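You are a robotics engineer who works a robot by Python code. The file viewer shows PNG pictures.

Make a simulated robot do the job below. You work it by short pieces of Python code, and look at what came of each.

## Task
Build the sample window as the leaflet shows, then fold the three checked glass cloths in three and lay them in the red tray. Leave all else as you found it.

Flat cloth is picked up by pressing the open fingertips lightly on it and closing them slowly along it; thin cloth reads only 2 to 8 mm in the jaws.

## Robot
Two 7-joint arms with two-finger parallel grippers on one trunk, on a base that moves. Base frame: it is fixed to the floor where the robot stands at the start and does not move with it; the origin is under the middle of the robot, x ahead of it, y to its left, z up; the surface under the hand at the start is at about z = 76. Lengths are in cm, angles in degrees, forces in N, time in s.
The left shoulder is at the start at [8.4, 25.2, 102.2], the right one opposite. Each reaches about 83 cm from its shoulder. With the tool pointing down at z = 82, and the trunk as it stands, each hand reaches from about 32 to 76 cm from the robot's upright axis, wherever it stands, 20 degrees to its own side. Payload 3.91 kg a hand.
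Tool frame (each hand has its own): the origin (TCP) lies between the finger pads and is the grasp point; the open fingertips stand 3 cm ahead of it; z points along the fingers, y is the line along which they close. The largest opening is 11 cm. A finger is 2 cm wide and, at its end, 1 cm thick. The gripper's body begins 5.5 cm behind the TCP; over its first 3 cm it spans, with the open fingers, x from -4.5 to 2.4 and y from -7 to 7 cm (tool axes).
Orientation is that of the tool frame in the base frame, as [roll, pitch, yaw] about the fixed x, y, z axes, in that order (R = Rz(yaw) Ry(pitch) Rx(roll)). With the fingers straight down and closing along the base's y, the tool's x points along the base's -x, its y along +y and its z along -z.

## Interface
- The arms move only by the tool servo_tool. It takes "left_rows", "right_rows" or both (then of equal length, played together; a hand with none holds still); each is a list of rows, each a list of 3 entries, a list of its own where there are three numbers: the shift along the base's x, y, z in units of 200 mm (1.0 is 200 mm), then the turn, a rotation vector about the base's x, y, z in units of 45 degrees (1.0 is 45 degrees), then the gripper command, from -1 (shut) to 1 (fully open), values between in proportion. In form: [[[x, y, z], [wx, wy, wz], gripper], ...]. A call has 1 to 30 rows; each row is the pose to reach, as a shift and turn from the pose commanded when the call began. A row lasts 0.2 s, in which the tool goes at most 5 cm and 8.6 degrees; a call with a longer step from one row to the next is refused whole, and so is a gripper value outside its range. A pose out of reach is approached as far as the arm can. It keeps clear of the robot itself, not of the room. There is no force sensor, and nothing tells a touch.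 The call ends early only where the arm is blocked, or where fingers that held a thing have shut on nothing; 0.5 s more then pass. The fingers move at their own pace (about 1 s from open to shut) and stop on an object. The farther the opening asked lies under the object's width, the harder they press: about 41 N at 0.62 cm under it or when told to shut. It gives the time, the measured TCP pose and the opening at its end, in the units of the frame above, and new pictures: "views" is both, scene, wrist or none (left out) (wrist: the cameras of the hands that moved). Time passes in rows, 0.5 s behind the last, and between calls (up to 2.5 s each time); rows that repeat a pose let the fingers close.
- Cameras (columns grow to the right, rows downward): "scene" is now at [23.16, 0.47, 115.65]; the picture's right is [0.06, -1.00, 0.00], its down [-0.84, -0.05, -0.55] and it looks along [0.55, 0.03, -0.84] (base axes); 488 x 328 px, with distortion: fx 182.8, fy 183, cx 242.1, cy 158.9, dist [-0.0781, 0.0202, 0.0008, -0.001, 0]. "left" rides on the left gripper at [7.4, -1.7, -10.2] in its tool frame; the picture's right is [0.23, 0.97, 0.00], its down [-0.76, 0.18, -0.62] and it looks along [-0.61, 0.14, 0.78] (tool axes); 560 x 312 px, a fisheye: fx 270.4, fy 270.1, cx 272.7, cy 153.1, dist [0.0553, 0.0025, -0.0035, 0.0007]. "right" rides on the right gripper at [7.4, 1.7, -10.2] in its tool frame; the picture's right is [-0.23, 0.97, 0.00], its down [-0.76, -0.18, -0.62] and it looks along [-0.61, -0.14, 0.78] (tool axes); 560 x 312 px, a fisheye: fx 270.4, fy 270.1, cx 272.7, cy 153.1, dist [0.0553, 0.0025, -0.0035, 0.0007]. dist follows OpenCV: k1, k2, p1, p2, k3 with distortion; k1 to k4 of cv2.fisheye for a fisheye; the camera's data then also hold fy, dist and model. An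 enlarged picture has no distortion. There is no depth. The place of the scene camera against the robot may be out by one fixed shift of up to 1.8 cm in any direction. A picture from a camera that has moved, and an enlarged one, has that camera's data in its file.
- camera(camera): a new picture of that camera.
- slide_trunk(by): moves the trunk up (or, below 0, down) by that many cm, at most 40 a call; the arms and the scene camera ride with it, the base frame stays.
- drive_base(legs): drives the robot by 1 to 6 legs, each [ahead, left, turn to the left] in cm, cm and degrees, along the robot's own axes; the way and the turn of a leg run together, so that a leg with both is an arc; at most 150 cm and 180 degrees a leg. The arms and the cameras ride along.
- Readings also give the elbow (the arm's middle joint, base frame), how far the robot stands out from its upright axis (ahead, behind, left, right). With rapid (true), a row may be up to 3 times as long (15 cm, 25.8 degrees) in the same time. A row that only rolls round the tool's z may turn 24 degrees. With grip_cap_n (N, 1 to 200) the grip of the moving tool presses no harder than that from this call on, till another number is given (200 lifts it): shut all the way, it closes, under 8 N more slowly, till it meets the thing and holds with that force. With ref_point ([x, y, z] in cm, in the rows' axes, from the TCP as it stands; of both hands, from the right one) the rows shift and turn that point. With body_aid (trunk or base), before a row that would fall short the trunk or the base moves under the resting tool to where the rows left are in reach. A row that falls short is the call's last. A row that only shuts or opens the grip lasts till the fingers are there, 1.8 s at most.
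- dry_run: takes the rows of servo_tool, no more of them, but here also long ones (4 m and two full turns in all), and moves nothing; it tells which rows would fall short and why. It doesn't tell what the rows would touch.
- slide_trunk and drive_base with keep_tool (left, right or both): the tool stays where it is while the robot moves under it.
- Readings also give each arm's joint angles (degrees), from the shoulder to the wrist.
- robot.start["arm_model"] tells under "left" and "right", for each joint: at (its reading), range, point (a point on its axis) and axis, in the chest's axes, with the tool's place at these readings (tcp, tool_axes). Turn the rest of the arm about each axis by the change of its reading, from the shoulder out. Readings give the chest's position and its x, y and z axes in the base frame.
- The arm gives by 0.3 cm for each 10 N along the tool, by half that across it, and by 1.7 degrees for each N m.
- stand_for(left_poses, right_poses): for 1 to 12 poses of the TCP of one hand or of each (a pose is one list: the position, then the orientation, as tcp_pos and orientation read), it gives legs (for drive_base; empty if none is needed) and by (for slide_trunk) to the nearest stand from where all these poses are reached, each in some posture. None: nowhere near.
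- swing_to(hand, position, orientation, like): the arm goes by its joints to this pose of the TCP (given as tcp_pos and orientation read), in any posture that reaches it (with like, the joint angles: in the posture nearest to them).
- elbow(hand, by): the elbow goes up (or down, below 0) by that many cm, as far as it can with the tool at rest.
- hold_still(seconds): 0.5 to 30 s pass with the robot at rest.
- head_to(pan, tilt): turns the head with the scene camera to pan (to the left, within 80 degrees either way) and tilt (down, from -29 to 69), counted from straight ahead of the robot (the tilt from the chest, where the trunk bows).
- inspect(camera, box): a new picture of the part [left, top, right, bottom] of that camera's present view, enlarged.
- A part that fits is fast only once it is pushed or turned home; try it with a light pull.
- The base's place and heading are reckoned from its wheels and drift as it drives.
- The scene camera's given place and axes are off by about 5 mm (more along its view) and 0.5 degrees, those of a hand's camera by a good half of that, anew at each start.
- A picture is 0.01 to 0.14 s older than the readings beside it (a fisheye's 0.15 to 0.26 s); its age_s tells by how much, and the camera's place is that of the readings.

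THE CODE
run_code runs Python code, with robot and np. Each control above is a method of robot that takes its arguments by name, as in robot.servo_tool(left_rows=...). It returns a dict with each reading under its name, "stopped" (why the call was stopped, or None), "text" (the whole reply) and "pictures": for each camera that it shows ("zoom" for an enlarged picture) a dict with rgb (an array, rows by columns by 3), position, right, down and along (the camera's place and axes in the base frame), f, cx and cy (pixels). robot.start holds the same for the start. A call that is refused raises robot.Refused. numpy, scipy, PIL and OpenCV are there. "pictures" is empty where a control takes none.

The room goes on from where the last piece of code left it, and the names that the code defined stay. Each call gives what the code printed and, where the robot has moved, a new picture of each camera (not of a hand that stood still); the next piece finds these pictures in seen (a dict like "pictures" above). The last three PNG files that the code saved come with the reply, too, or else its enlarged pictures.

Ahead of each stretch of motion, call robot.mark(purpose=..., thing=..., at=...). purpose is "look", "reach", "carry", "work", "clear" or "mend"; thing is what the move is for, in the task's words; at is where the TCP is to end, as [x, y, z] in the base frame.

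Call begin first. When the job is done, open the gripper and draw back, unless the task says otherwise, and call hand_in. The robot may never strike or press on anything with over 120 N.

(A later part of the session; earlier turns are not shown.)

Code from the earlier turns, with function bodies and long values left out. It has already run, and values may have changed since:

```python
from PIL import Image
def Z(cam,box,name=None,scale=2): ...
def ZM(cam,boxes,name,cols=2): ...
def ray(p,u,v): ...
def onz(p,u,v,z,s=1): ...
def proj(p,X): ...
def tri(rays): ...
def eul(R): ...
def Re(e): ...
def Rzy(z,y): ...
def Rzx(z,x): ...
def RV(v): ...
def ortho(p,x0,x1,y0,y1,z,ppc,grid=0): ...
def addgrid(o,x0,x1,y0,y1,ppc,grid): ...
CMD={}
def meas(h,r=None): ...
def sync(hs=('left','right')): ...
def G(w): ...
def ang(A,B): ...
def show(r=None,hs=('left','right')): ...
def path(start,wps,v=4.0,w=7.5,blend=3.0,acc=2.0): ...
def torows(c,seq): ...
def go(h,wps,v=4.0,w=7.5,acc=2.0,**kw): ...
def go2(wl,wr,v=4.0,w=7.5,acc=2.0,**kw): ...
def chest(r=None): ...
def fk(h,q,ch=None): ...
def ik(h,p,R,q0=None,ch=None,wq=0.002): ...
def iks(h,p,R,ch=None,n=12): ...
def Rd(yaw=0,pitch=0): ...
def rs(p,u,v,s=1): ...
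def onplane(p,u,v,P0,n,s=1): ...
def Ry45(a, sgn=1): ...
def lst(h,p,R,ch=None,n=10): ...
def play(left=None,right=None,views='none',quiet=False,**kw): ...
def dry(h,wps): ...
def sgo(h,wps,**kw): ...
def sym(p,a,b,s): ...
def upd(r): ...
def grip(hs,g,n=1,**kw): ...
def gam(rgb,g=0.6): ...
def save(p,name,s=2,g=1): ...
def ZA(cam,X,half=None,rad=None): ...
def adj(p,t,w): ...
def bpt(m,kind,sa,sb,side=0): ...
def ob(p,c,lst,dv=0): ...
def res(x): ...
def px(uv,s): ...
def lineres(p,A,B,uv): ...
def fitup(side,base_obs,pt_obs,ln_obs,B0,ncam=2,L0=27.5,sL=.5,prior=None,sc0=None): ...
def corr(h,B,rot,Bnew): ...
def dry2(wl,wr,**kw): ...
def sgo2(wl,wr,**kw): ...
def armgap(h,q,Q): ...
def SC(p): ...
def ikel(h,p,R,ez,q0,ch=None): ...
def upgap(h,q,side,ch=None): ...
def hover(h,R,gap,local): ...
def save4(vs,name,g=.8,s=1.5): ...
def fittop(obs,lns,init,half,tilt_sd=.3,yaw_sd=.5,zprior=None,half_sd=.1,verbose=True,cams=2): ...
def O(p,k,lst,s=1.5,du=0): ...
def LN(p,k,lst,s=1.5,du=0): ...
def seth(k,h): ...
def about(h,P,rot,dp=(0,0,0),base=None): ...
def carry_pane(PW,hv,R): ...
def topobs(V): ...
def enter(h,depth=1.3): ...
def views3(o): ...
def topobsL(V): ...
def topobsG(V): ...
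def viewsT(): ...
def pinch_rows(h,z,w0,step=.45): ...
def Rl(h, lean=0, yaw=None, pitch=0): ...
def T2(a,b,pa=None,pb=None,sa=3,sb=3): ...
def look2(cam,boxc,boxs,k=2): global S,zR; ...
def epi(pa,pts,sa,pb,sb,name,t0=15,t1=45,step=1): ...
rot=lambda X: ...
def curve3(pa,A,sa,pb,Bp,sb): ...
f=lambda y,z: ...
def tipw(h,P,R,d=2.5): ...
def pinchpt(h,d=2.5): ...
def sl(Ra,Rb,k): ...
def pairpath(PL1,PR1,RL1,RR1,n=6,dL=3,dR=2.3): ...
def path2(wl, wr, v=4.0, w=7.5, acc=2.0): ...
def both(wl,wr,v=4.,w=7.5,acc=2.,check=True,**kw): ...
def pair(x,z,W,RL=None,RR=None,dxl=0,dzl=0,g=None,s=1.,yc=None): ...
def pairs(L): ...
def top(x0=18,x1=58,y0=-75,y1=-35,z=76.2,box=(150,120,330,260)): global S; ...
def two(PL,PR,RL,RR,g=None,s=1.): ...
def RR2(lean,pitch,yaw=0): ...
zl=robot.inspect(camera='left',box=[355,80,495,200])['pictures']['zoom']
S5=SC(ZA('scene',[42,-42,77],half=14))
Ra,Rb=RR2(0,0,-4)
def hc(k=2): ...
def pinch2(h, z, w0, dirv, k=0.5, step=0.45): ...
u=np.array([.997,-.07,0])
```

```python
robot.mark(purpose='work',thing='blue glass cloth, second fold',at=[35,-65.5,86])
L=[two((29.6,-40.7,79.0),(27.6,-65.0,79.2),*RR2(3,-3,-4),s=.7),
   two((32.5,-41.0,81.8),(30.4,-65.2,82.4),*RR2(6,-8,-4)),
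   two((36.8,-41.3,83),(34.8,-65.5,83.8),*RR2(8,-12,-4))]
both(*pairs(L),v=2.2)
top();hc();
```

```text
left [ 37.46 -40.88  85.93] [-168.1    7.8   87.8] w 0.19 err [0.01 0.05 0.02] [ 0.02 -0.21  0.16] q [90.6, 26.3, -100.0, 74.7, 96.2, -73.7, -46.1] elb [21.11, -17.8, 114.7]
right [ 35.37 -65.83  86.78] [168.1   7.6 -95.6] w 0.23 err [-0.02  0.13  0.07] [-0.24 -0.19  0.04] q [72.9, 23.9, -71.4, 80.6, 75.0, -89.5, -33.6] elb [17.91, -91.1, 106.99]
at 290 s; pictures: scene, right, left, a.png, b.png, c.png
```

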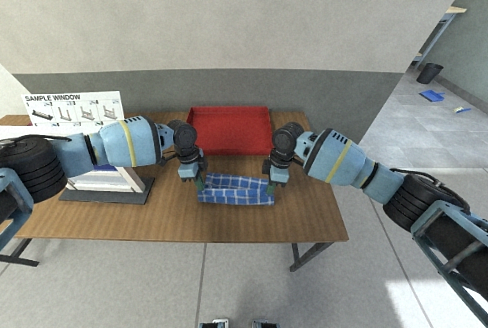

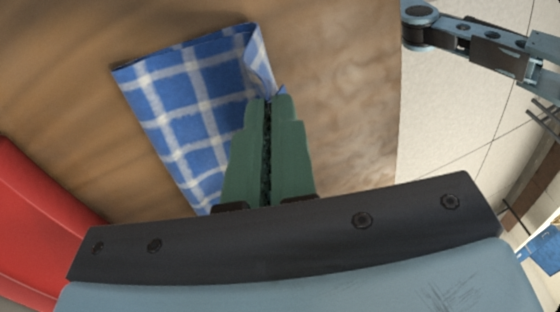

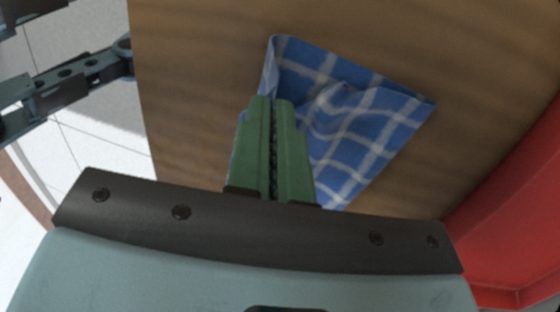

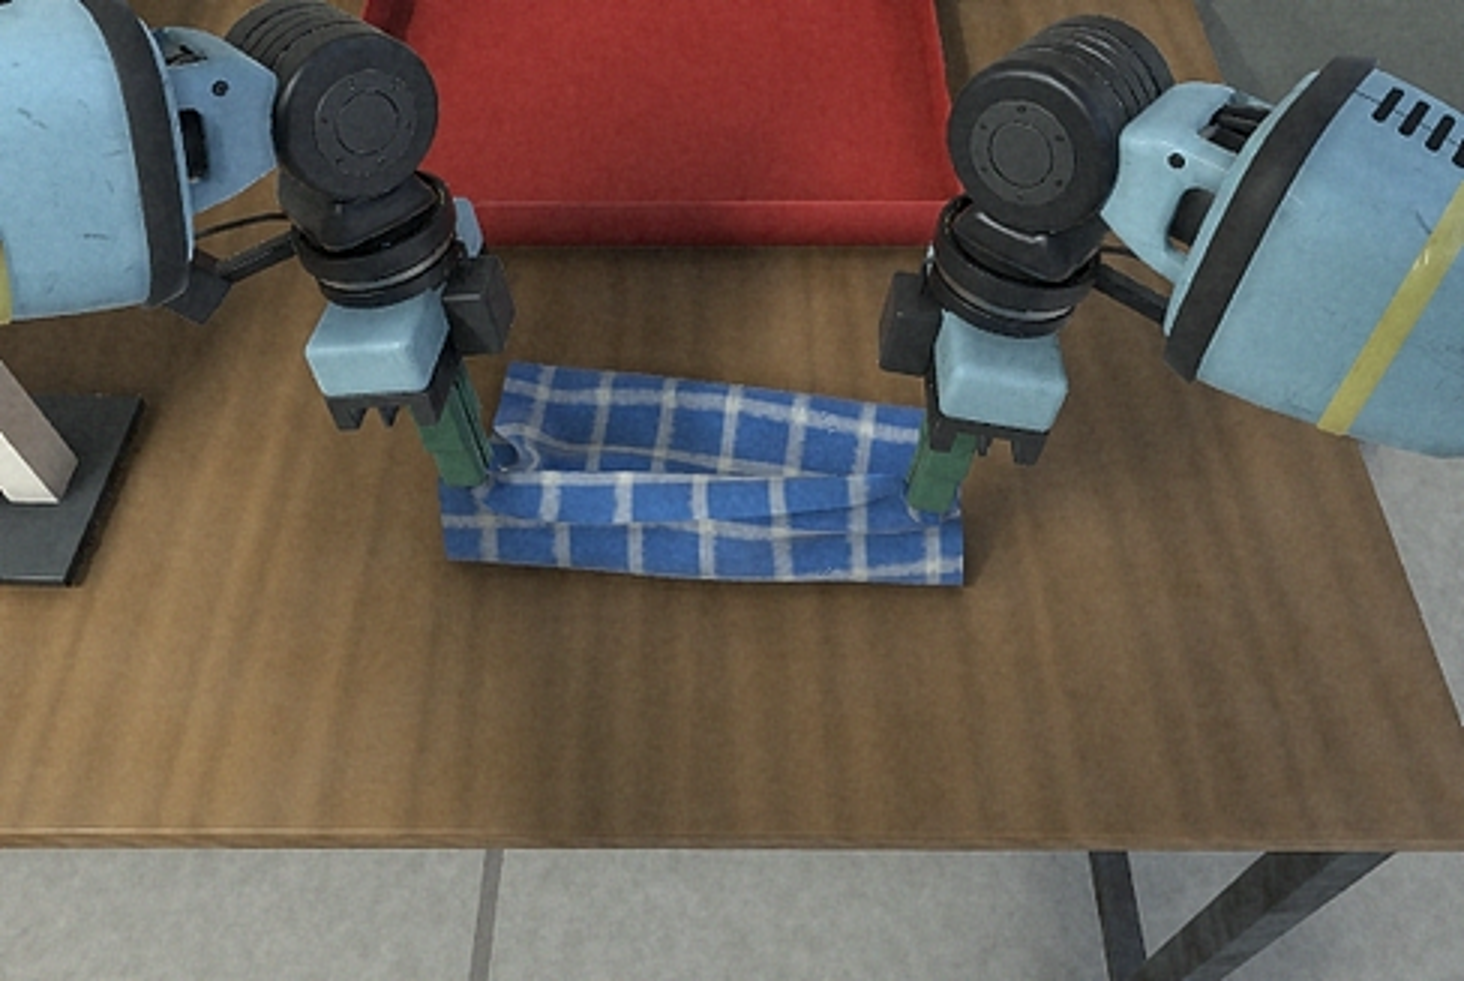

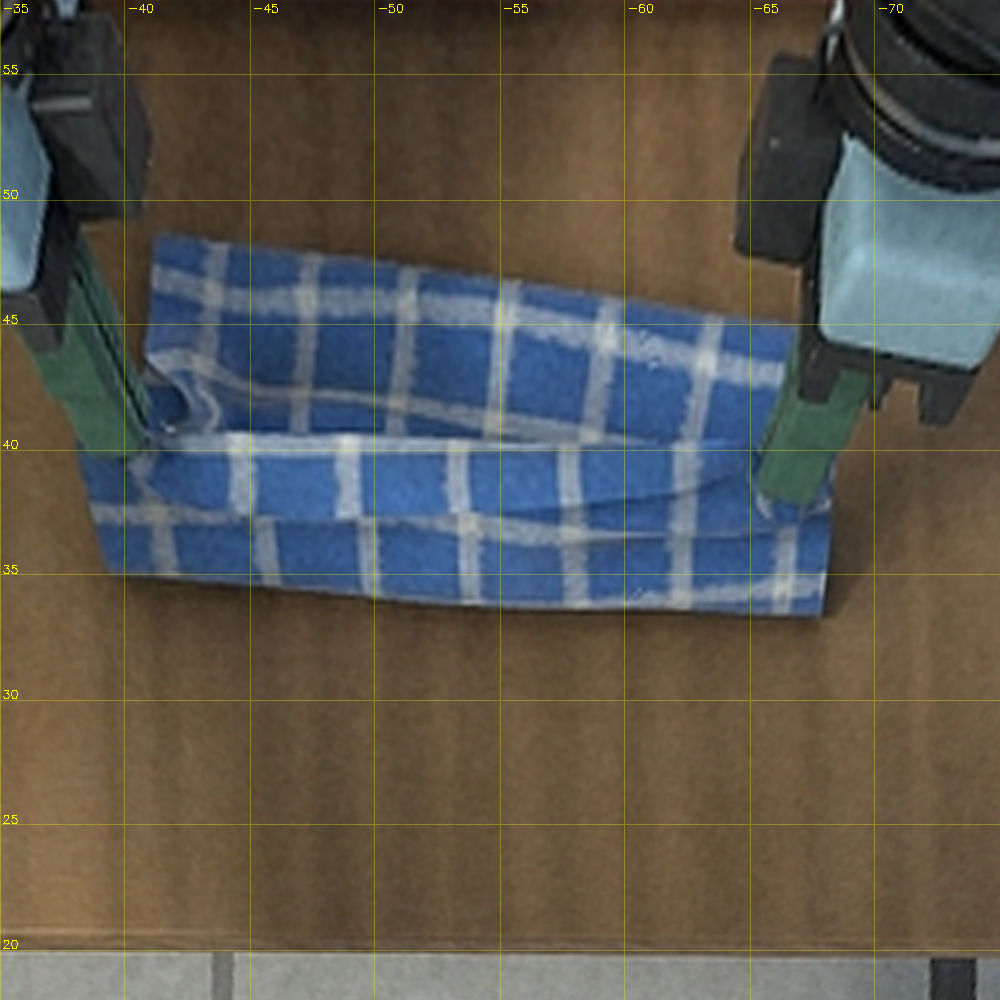

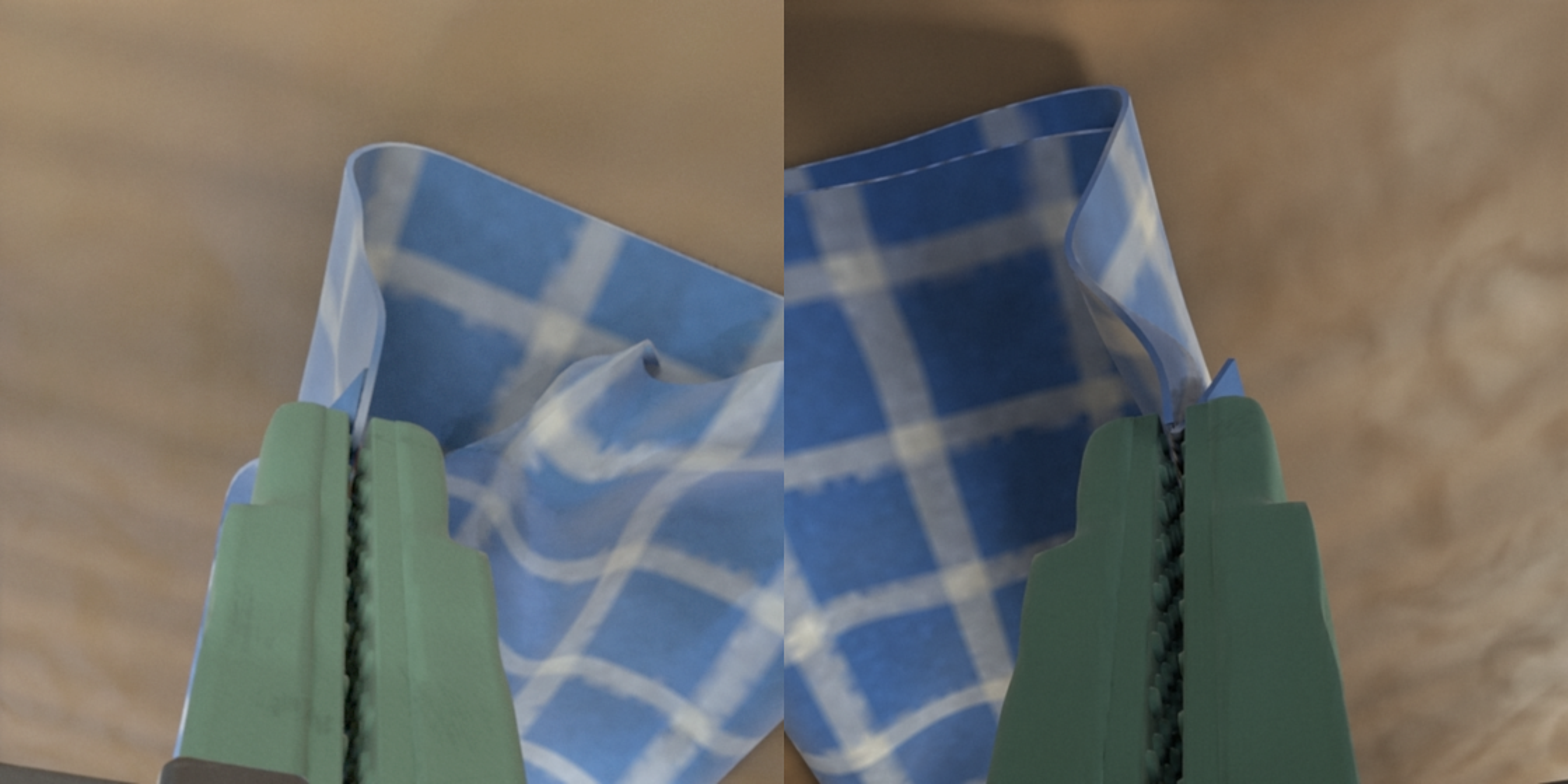

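```python
L=[two((40.0,-41.9,81.8),(38.2,-66.2,82.3),*RR2(8,-14,-6)),
   two((42.3,-42.3,79.8),(40.5,-66.6,80.0),*RR2(8,-14,-7)),
   two((43.3,-42.5,78.0),(41.5,-66.8,78.0),*RR2(8,-14,-8),s=.6)]
robot.mark(purpose='work',thing='blue glass cloth, second fold',at=[42,-67,81])
both(*pairs(L),v=2.2)
top();hc();
```

```text
left [ 44.07 -42.15  80.88] [-165.8    8.    83.9] w 0.19 err [ 0.    0.04 -0.  ] [-0.23  0.09 -0.06] q [84.1, 4.3, -96.5, 28.1, 99.2, -79.2, -74.7] elb [22.1, -30.42, 110.7]
right [ 42.19 -67.22  80.93] [166.    7.9 -99.9] w 0.23 err [0.04 0.09 0.05] [ 0.11 -0.15  0.03] q [74.3, 11.8, -70.4, 46.5, 75.1, -83.8, -51.1] elb [19.69, -84.31, 106.91]
at 291 s; pictures: scene, right, left, a.png, b.png, c.png
```

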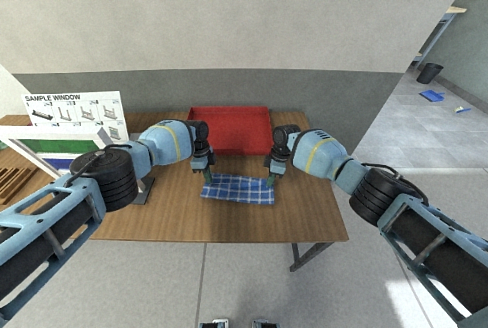

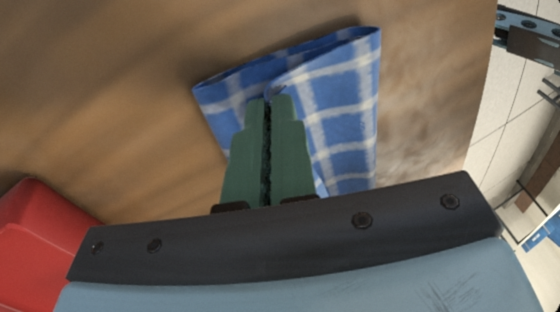

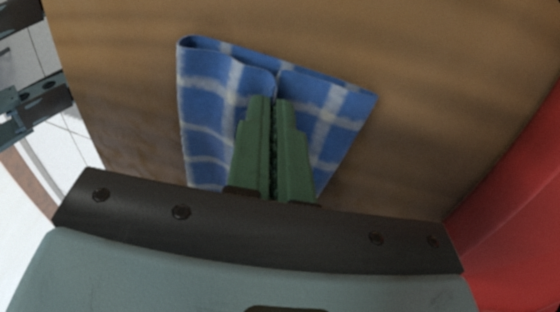

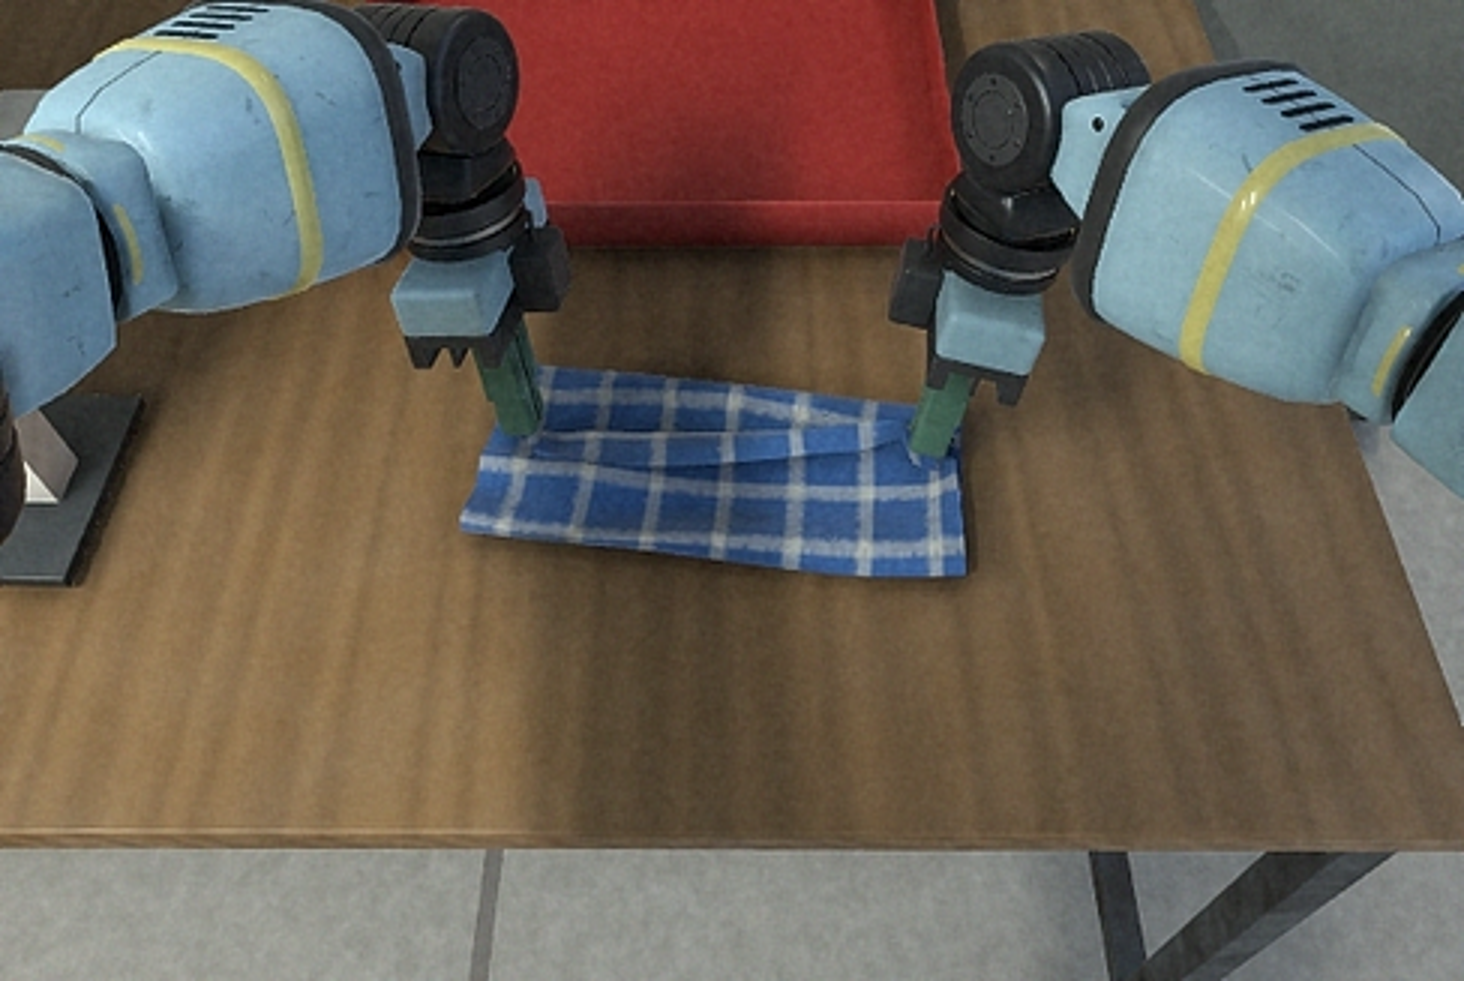

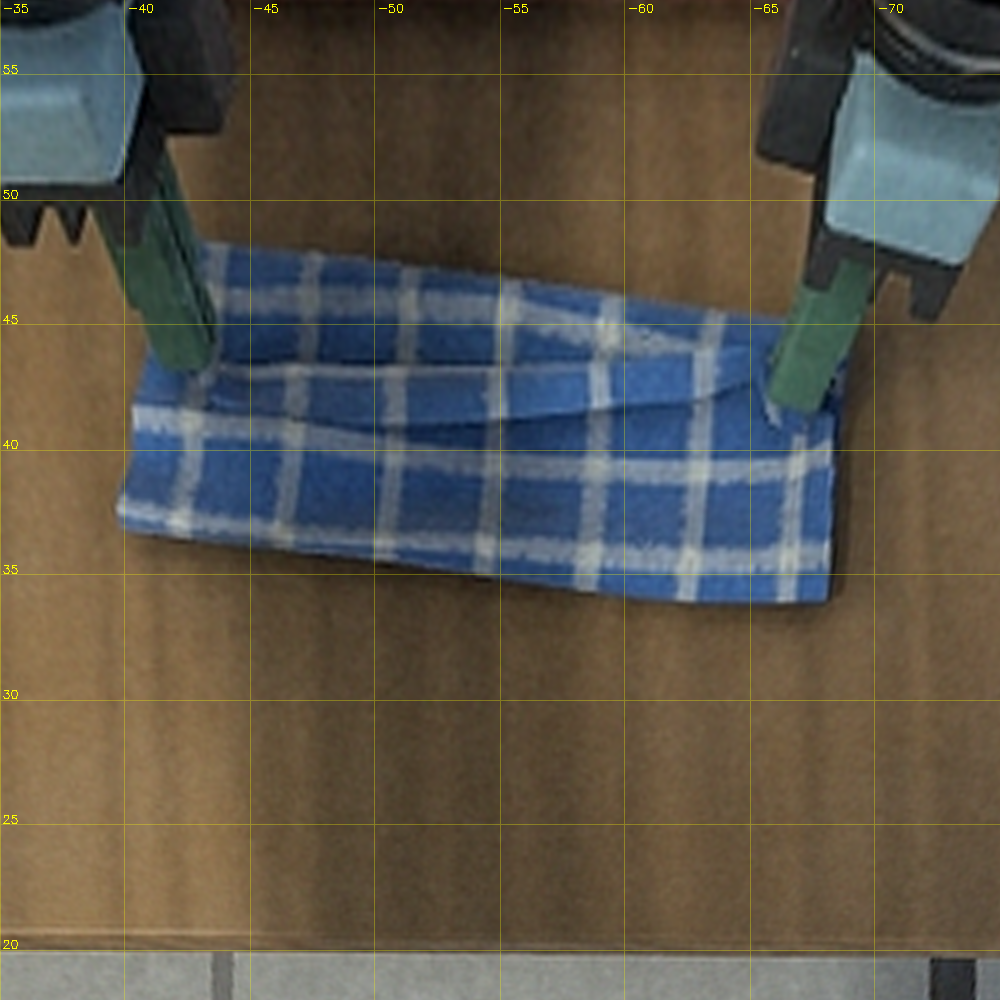

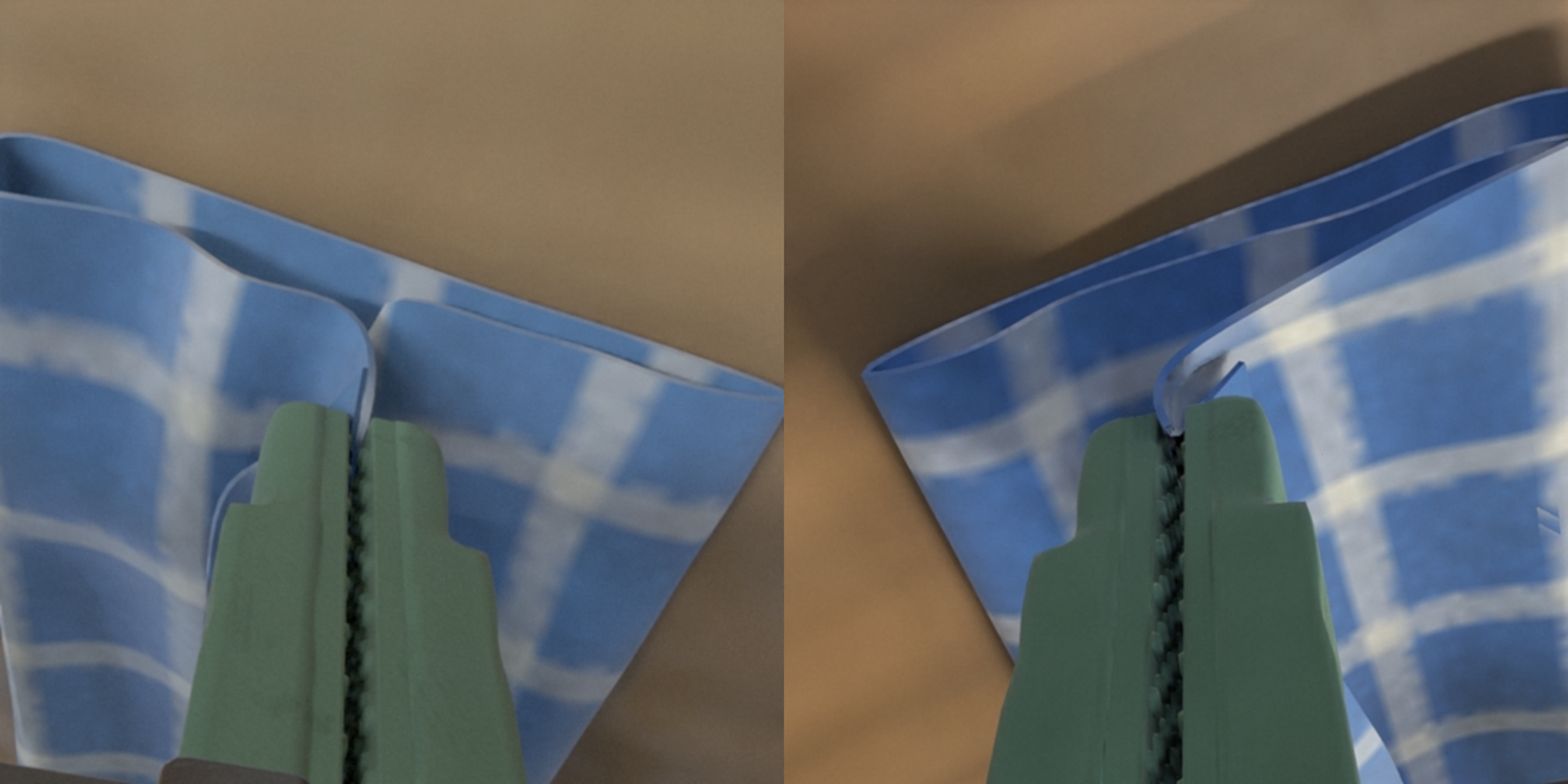

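```python
robot.mark(purpose='clear',thing='blue glass cloth, second fold',at=[43.5,-67,81])
A1=two((44.0,-42.6,77.9),(42.2,-66.9,77.9),*RR2(8,-10,-8),g=G(1.4))
A2=two((44.6,-42.7,77.9),(42.8,-67.0,77.9),*RR2(8,-5,-8),g=G(2.6))
A3=two((45.2,-42.8,77.8),(43.4,-67.1,77.8),*RR2(8,0,-8),g=G(3.8))
wl,wr=pairs([A1,A2,A3])
play(left=[w[:3] for w in wl],right=[w[:3] for w in wr])
top();hc();
```

```text
left [ 45.29 -42.35  80.76] [-179.8    8.    82.1] w 3.76 err [ 0.03  0.04 -0.01] [0.03 0.2  0.07] q [86.7, 14.8, -101.6, 51.3, 93.5, -62.7, -61.8] elb [22.09, -24.19, 111.98]
right [ 43.35 -67.48  80.85] [180.    8.2 -97.9] w 3.76 err [0.01 0.03 0.08] [ 0.2  -0.03  0.1 ] q [73.2, 18.4, -74.5, 61.7, 67.0, -73.6, -41.9] elb [18.72, -88.0, 106.51]
at 293 s; pictures: scene, right, left, a.png, b.png, c.png
```

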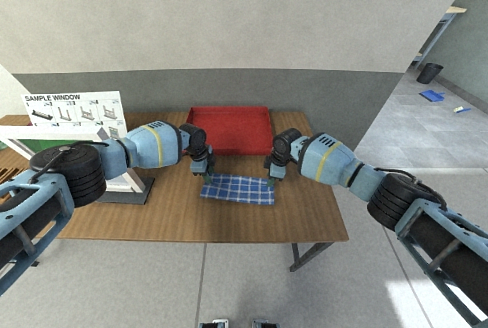

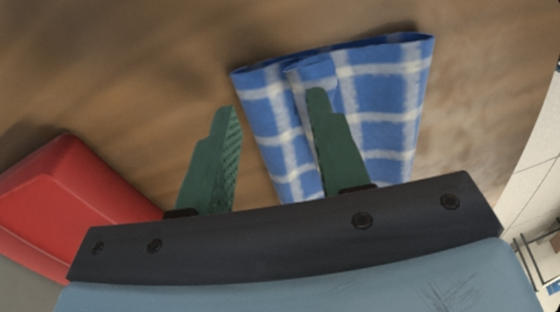

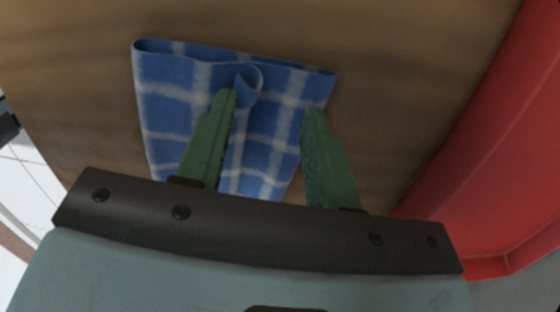

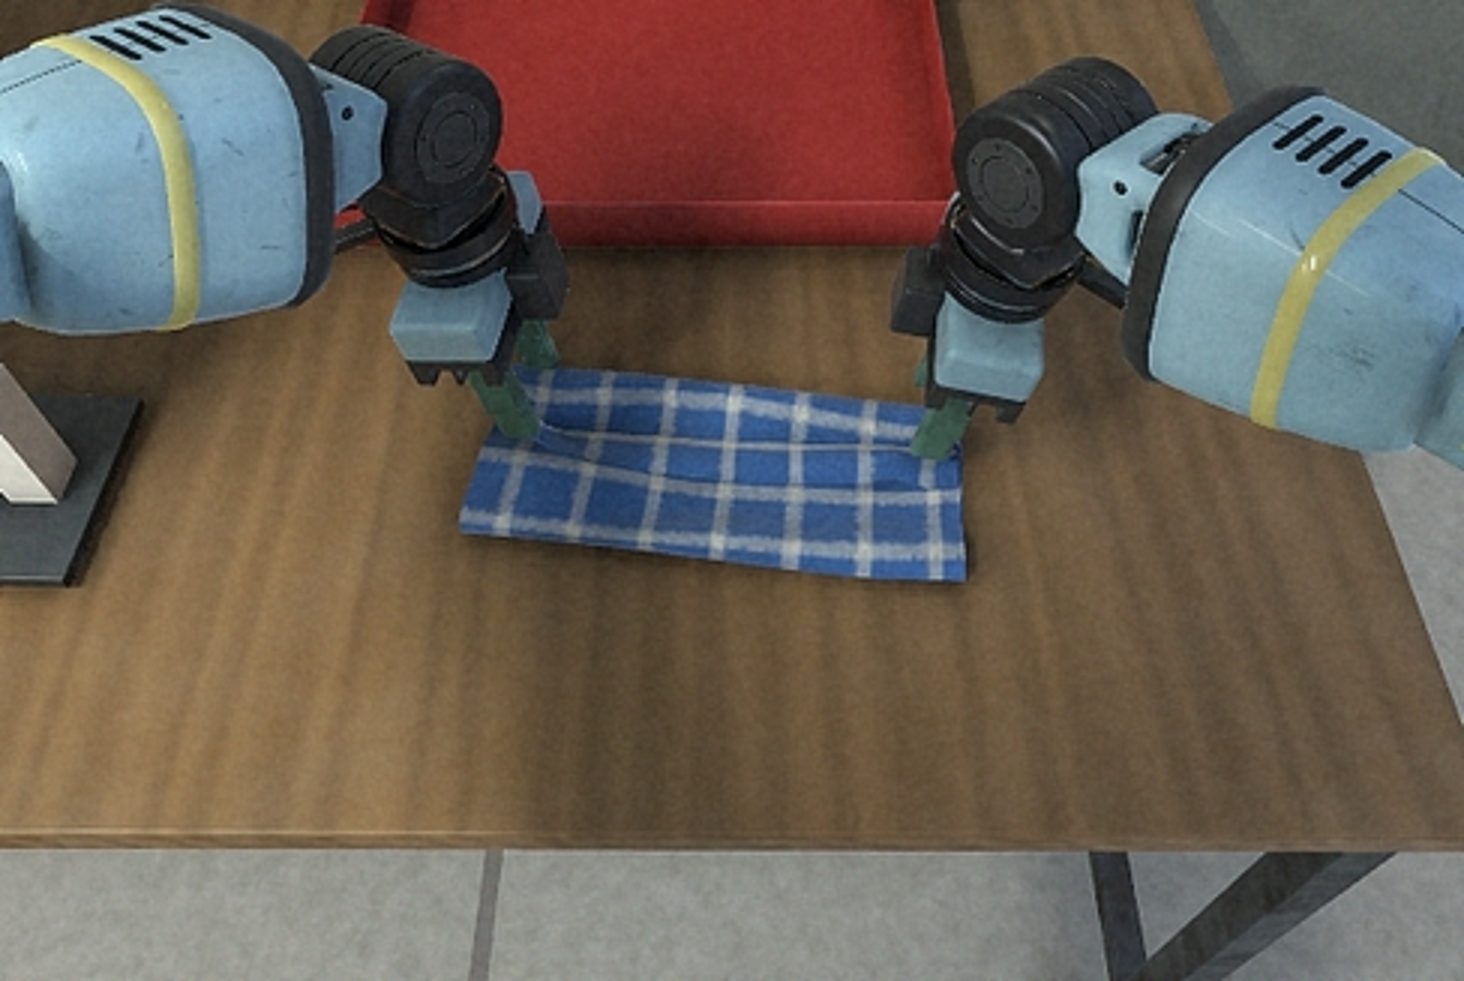

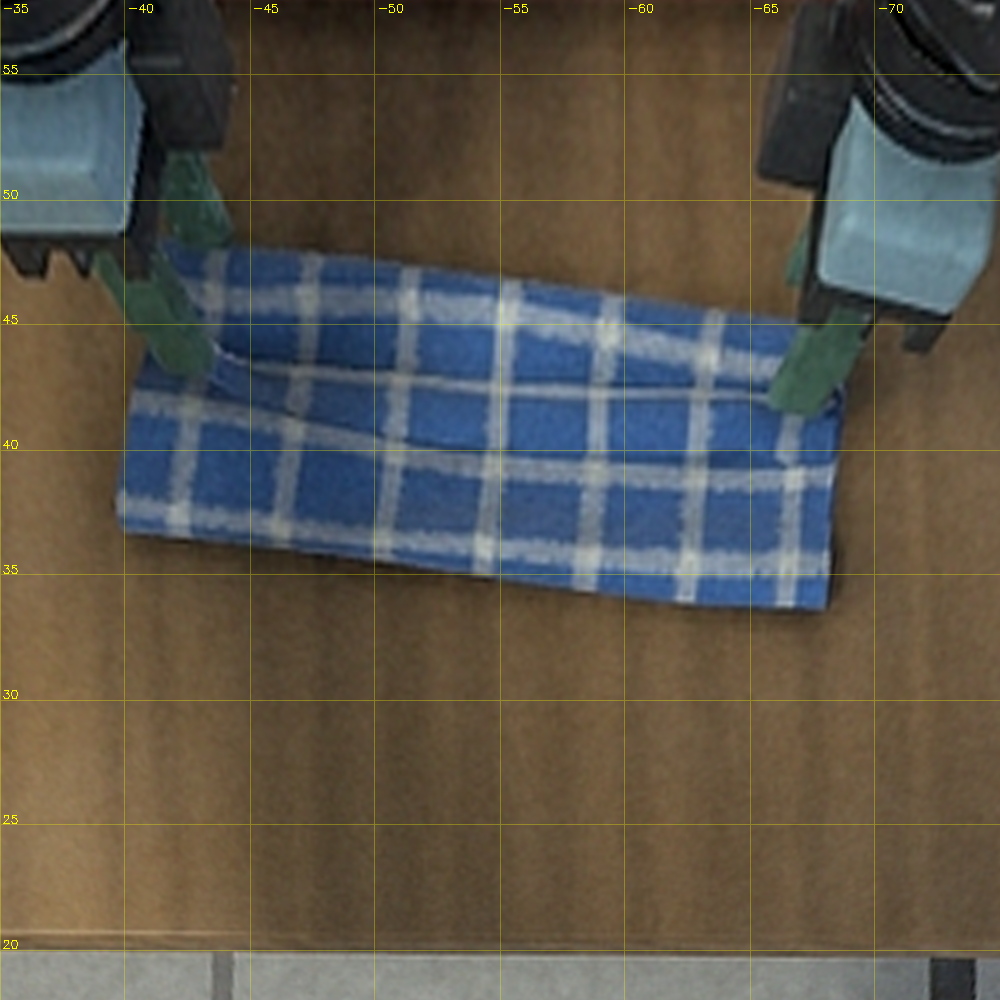

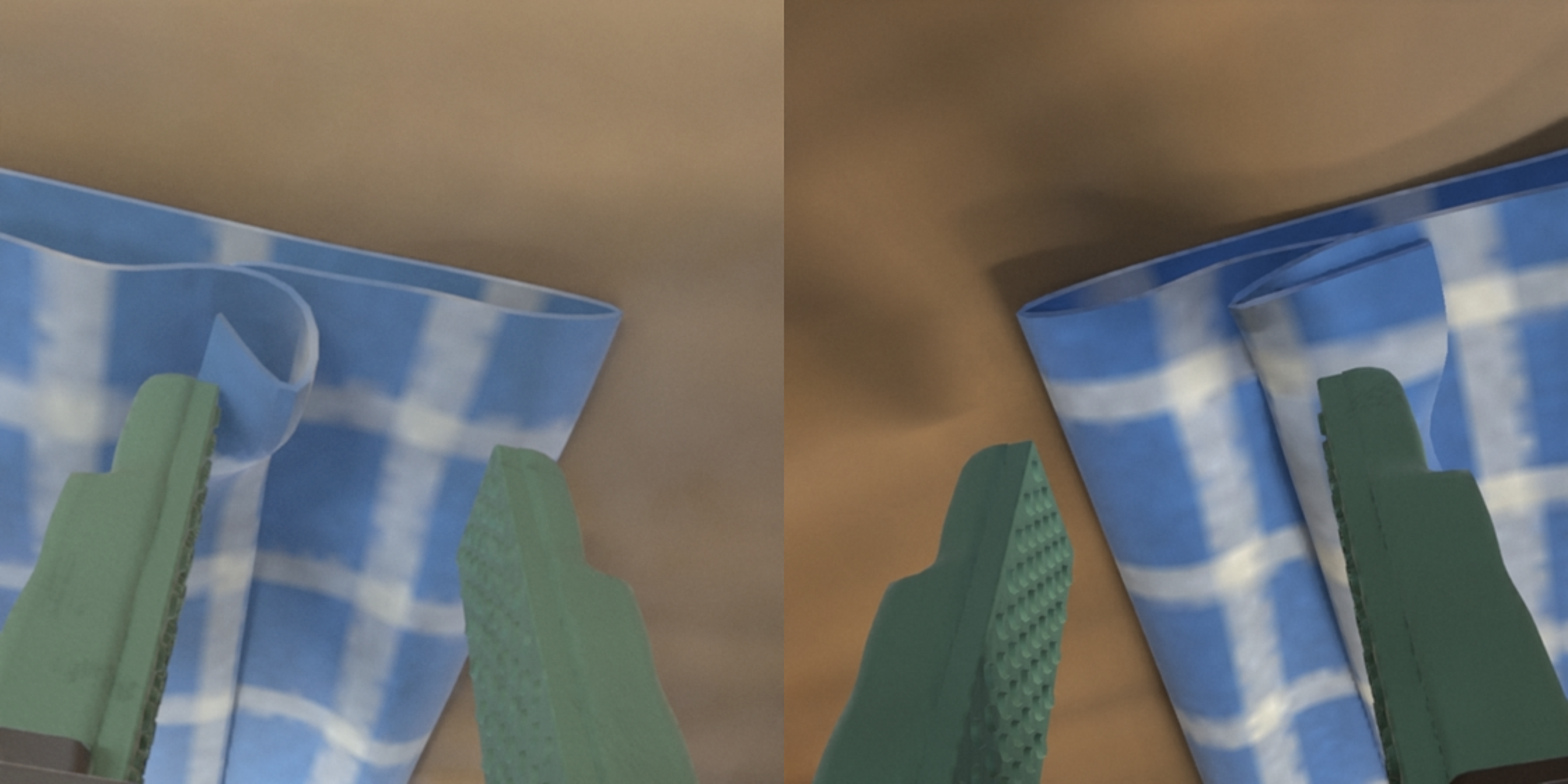

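```python
robot.mark(purpose='mend',thing='turned-back hem of the blue glass cloth',at=[48,-67.5,80])
Ra,Rb=RR2(3,3,-8);u=np.array([.99,-.139,0])
def nf(P,w): return np.array(P,float)+u*(w/2+.2)   # pinch centre for a near-pad place P
w=7
L=[two(nf((43.1,-42.6,77.6),w),nf((38.4,-66.1,77.9),w),Ra,Rb,g=G(w),s=.6),
   two(nf((43.1,-42.6,77.0),w),nf((38.4,-66.1,76.8),w),Ra,Rb,g=G(w),s=.3)]
both(*pairs(L),v=2.5)
hc();
```

```text
left [ 46.64 -42.84  80.01] [177.    3.3  81.7] w 6.99 err [0.01 0.1  0.02] [-0.3   0.05 -0.14] q [86.6, 11.2, -103.6, 47.6, 89.2, -61.2, -59.6] elb [22.3, -26.3, 111.79]
right [ 41.95 -66.65  79.86] [-177.     3.2  -97.6] w 7.03 err [0.06 0.1  0.07] [ 0.2  -0.02  0.24] q [72.7, 17.9, -77.9, 65.9, 60.8, -74.7, -35.0] elb [18.61, -87.71, 106.11]
at 294 s; pictures: scene, right, left, c.png
```

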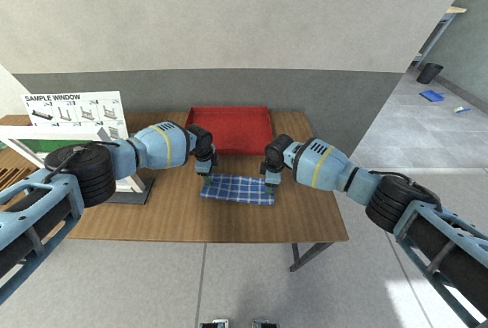

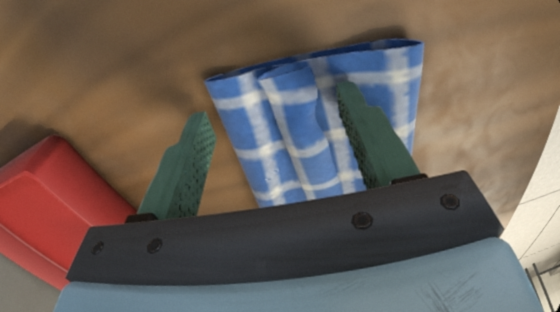

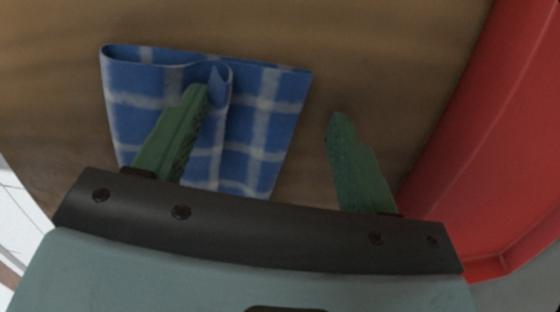

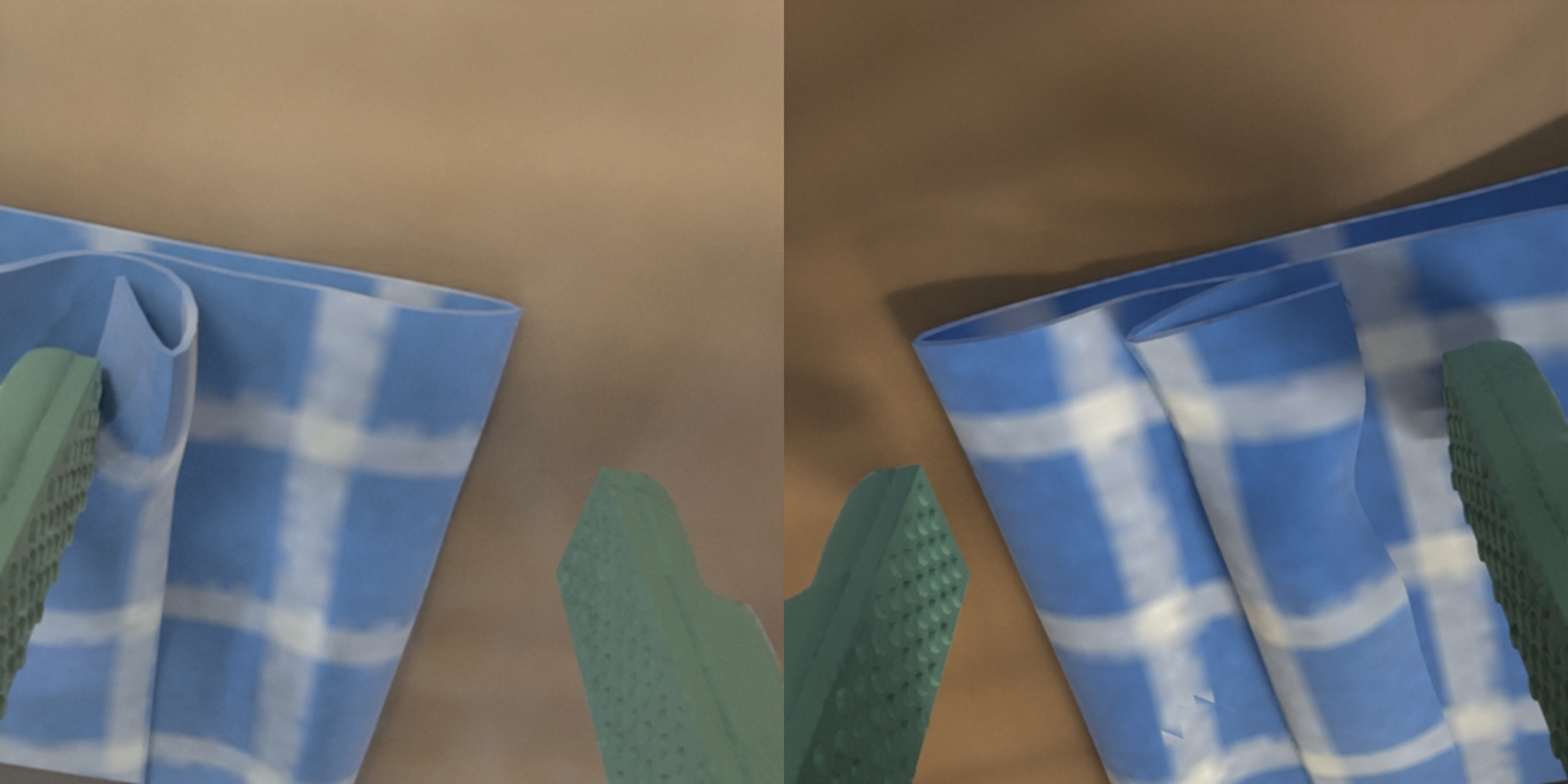

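```python
L=[two(nf((43.1,-42.6,77.0),w),nf((39.3,-66.2,76.55),w),Ra,Rb,g=G(w),s=.4),
   two(nf((45.6,-42.9,77.1),w),nf((42.3,-66.6,76.65),w),Ra,Rb,g=G(w),s=.4)]
both(*pairs(L),v=2.5)
hc();top()
```

```text
left [ 49.11 -43.11  80.06] [176.9   3.2  81.6] w 6.99 err [-0.02  0.13 -0.03] [-0.22 -0.07 -0.24] q [85.1, 4.0, -100.7, 31.6, 91.6, -63.0, -69.3] elb [22.2, -30.49, 110.99]
right [ 45.76 -67.16  79.72] [-177.1    3.2  -97.6] w 7.03 err [-0.03  0.09  0.08] [0.22 0.08 0.25] q [74.9, 12.1, -76.2, 51.1, 62.9, -72.6, -44.1] elb [19.82, -84.41, 106.91]
at 296 s; pictures: scene, right, left, c.png, a.png, b.png
```

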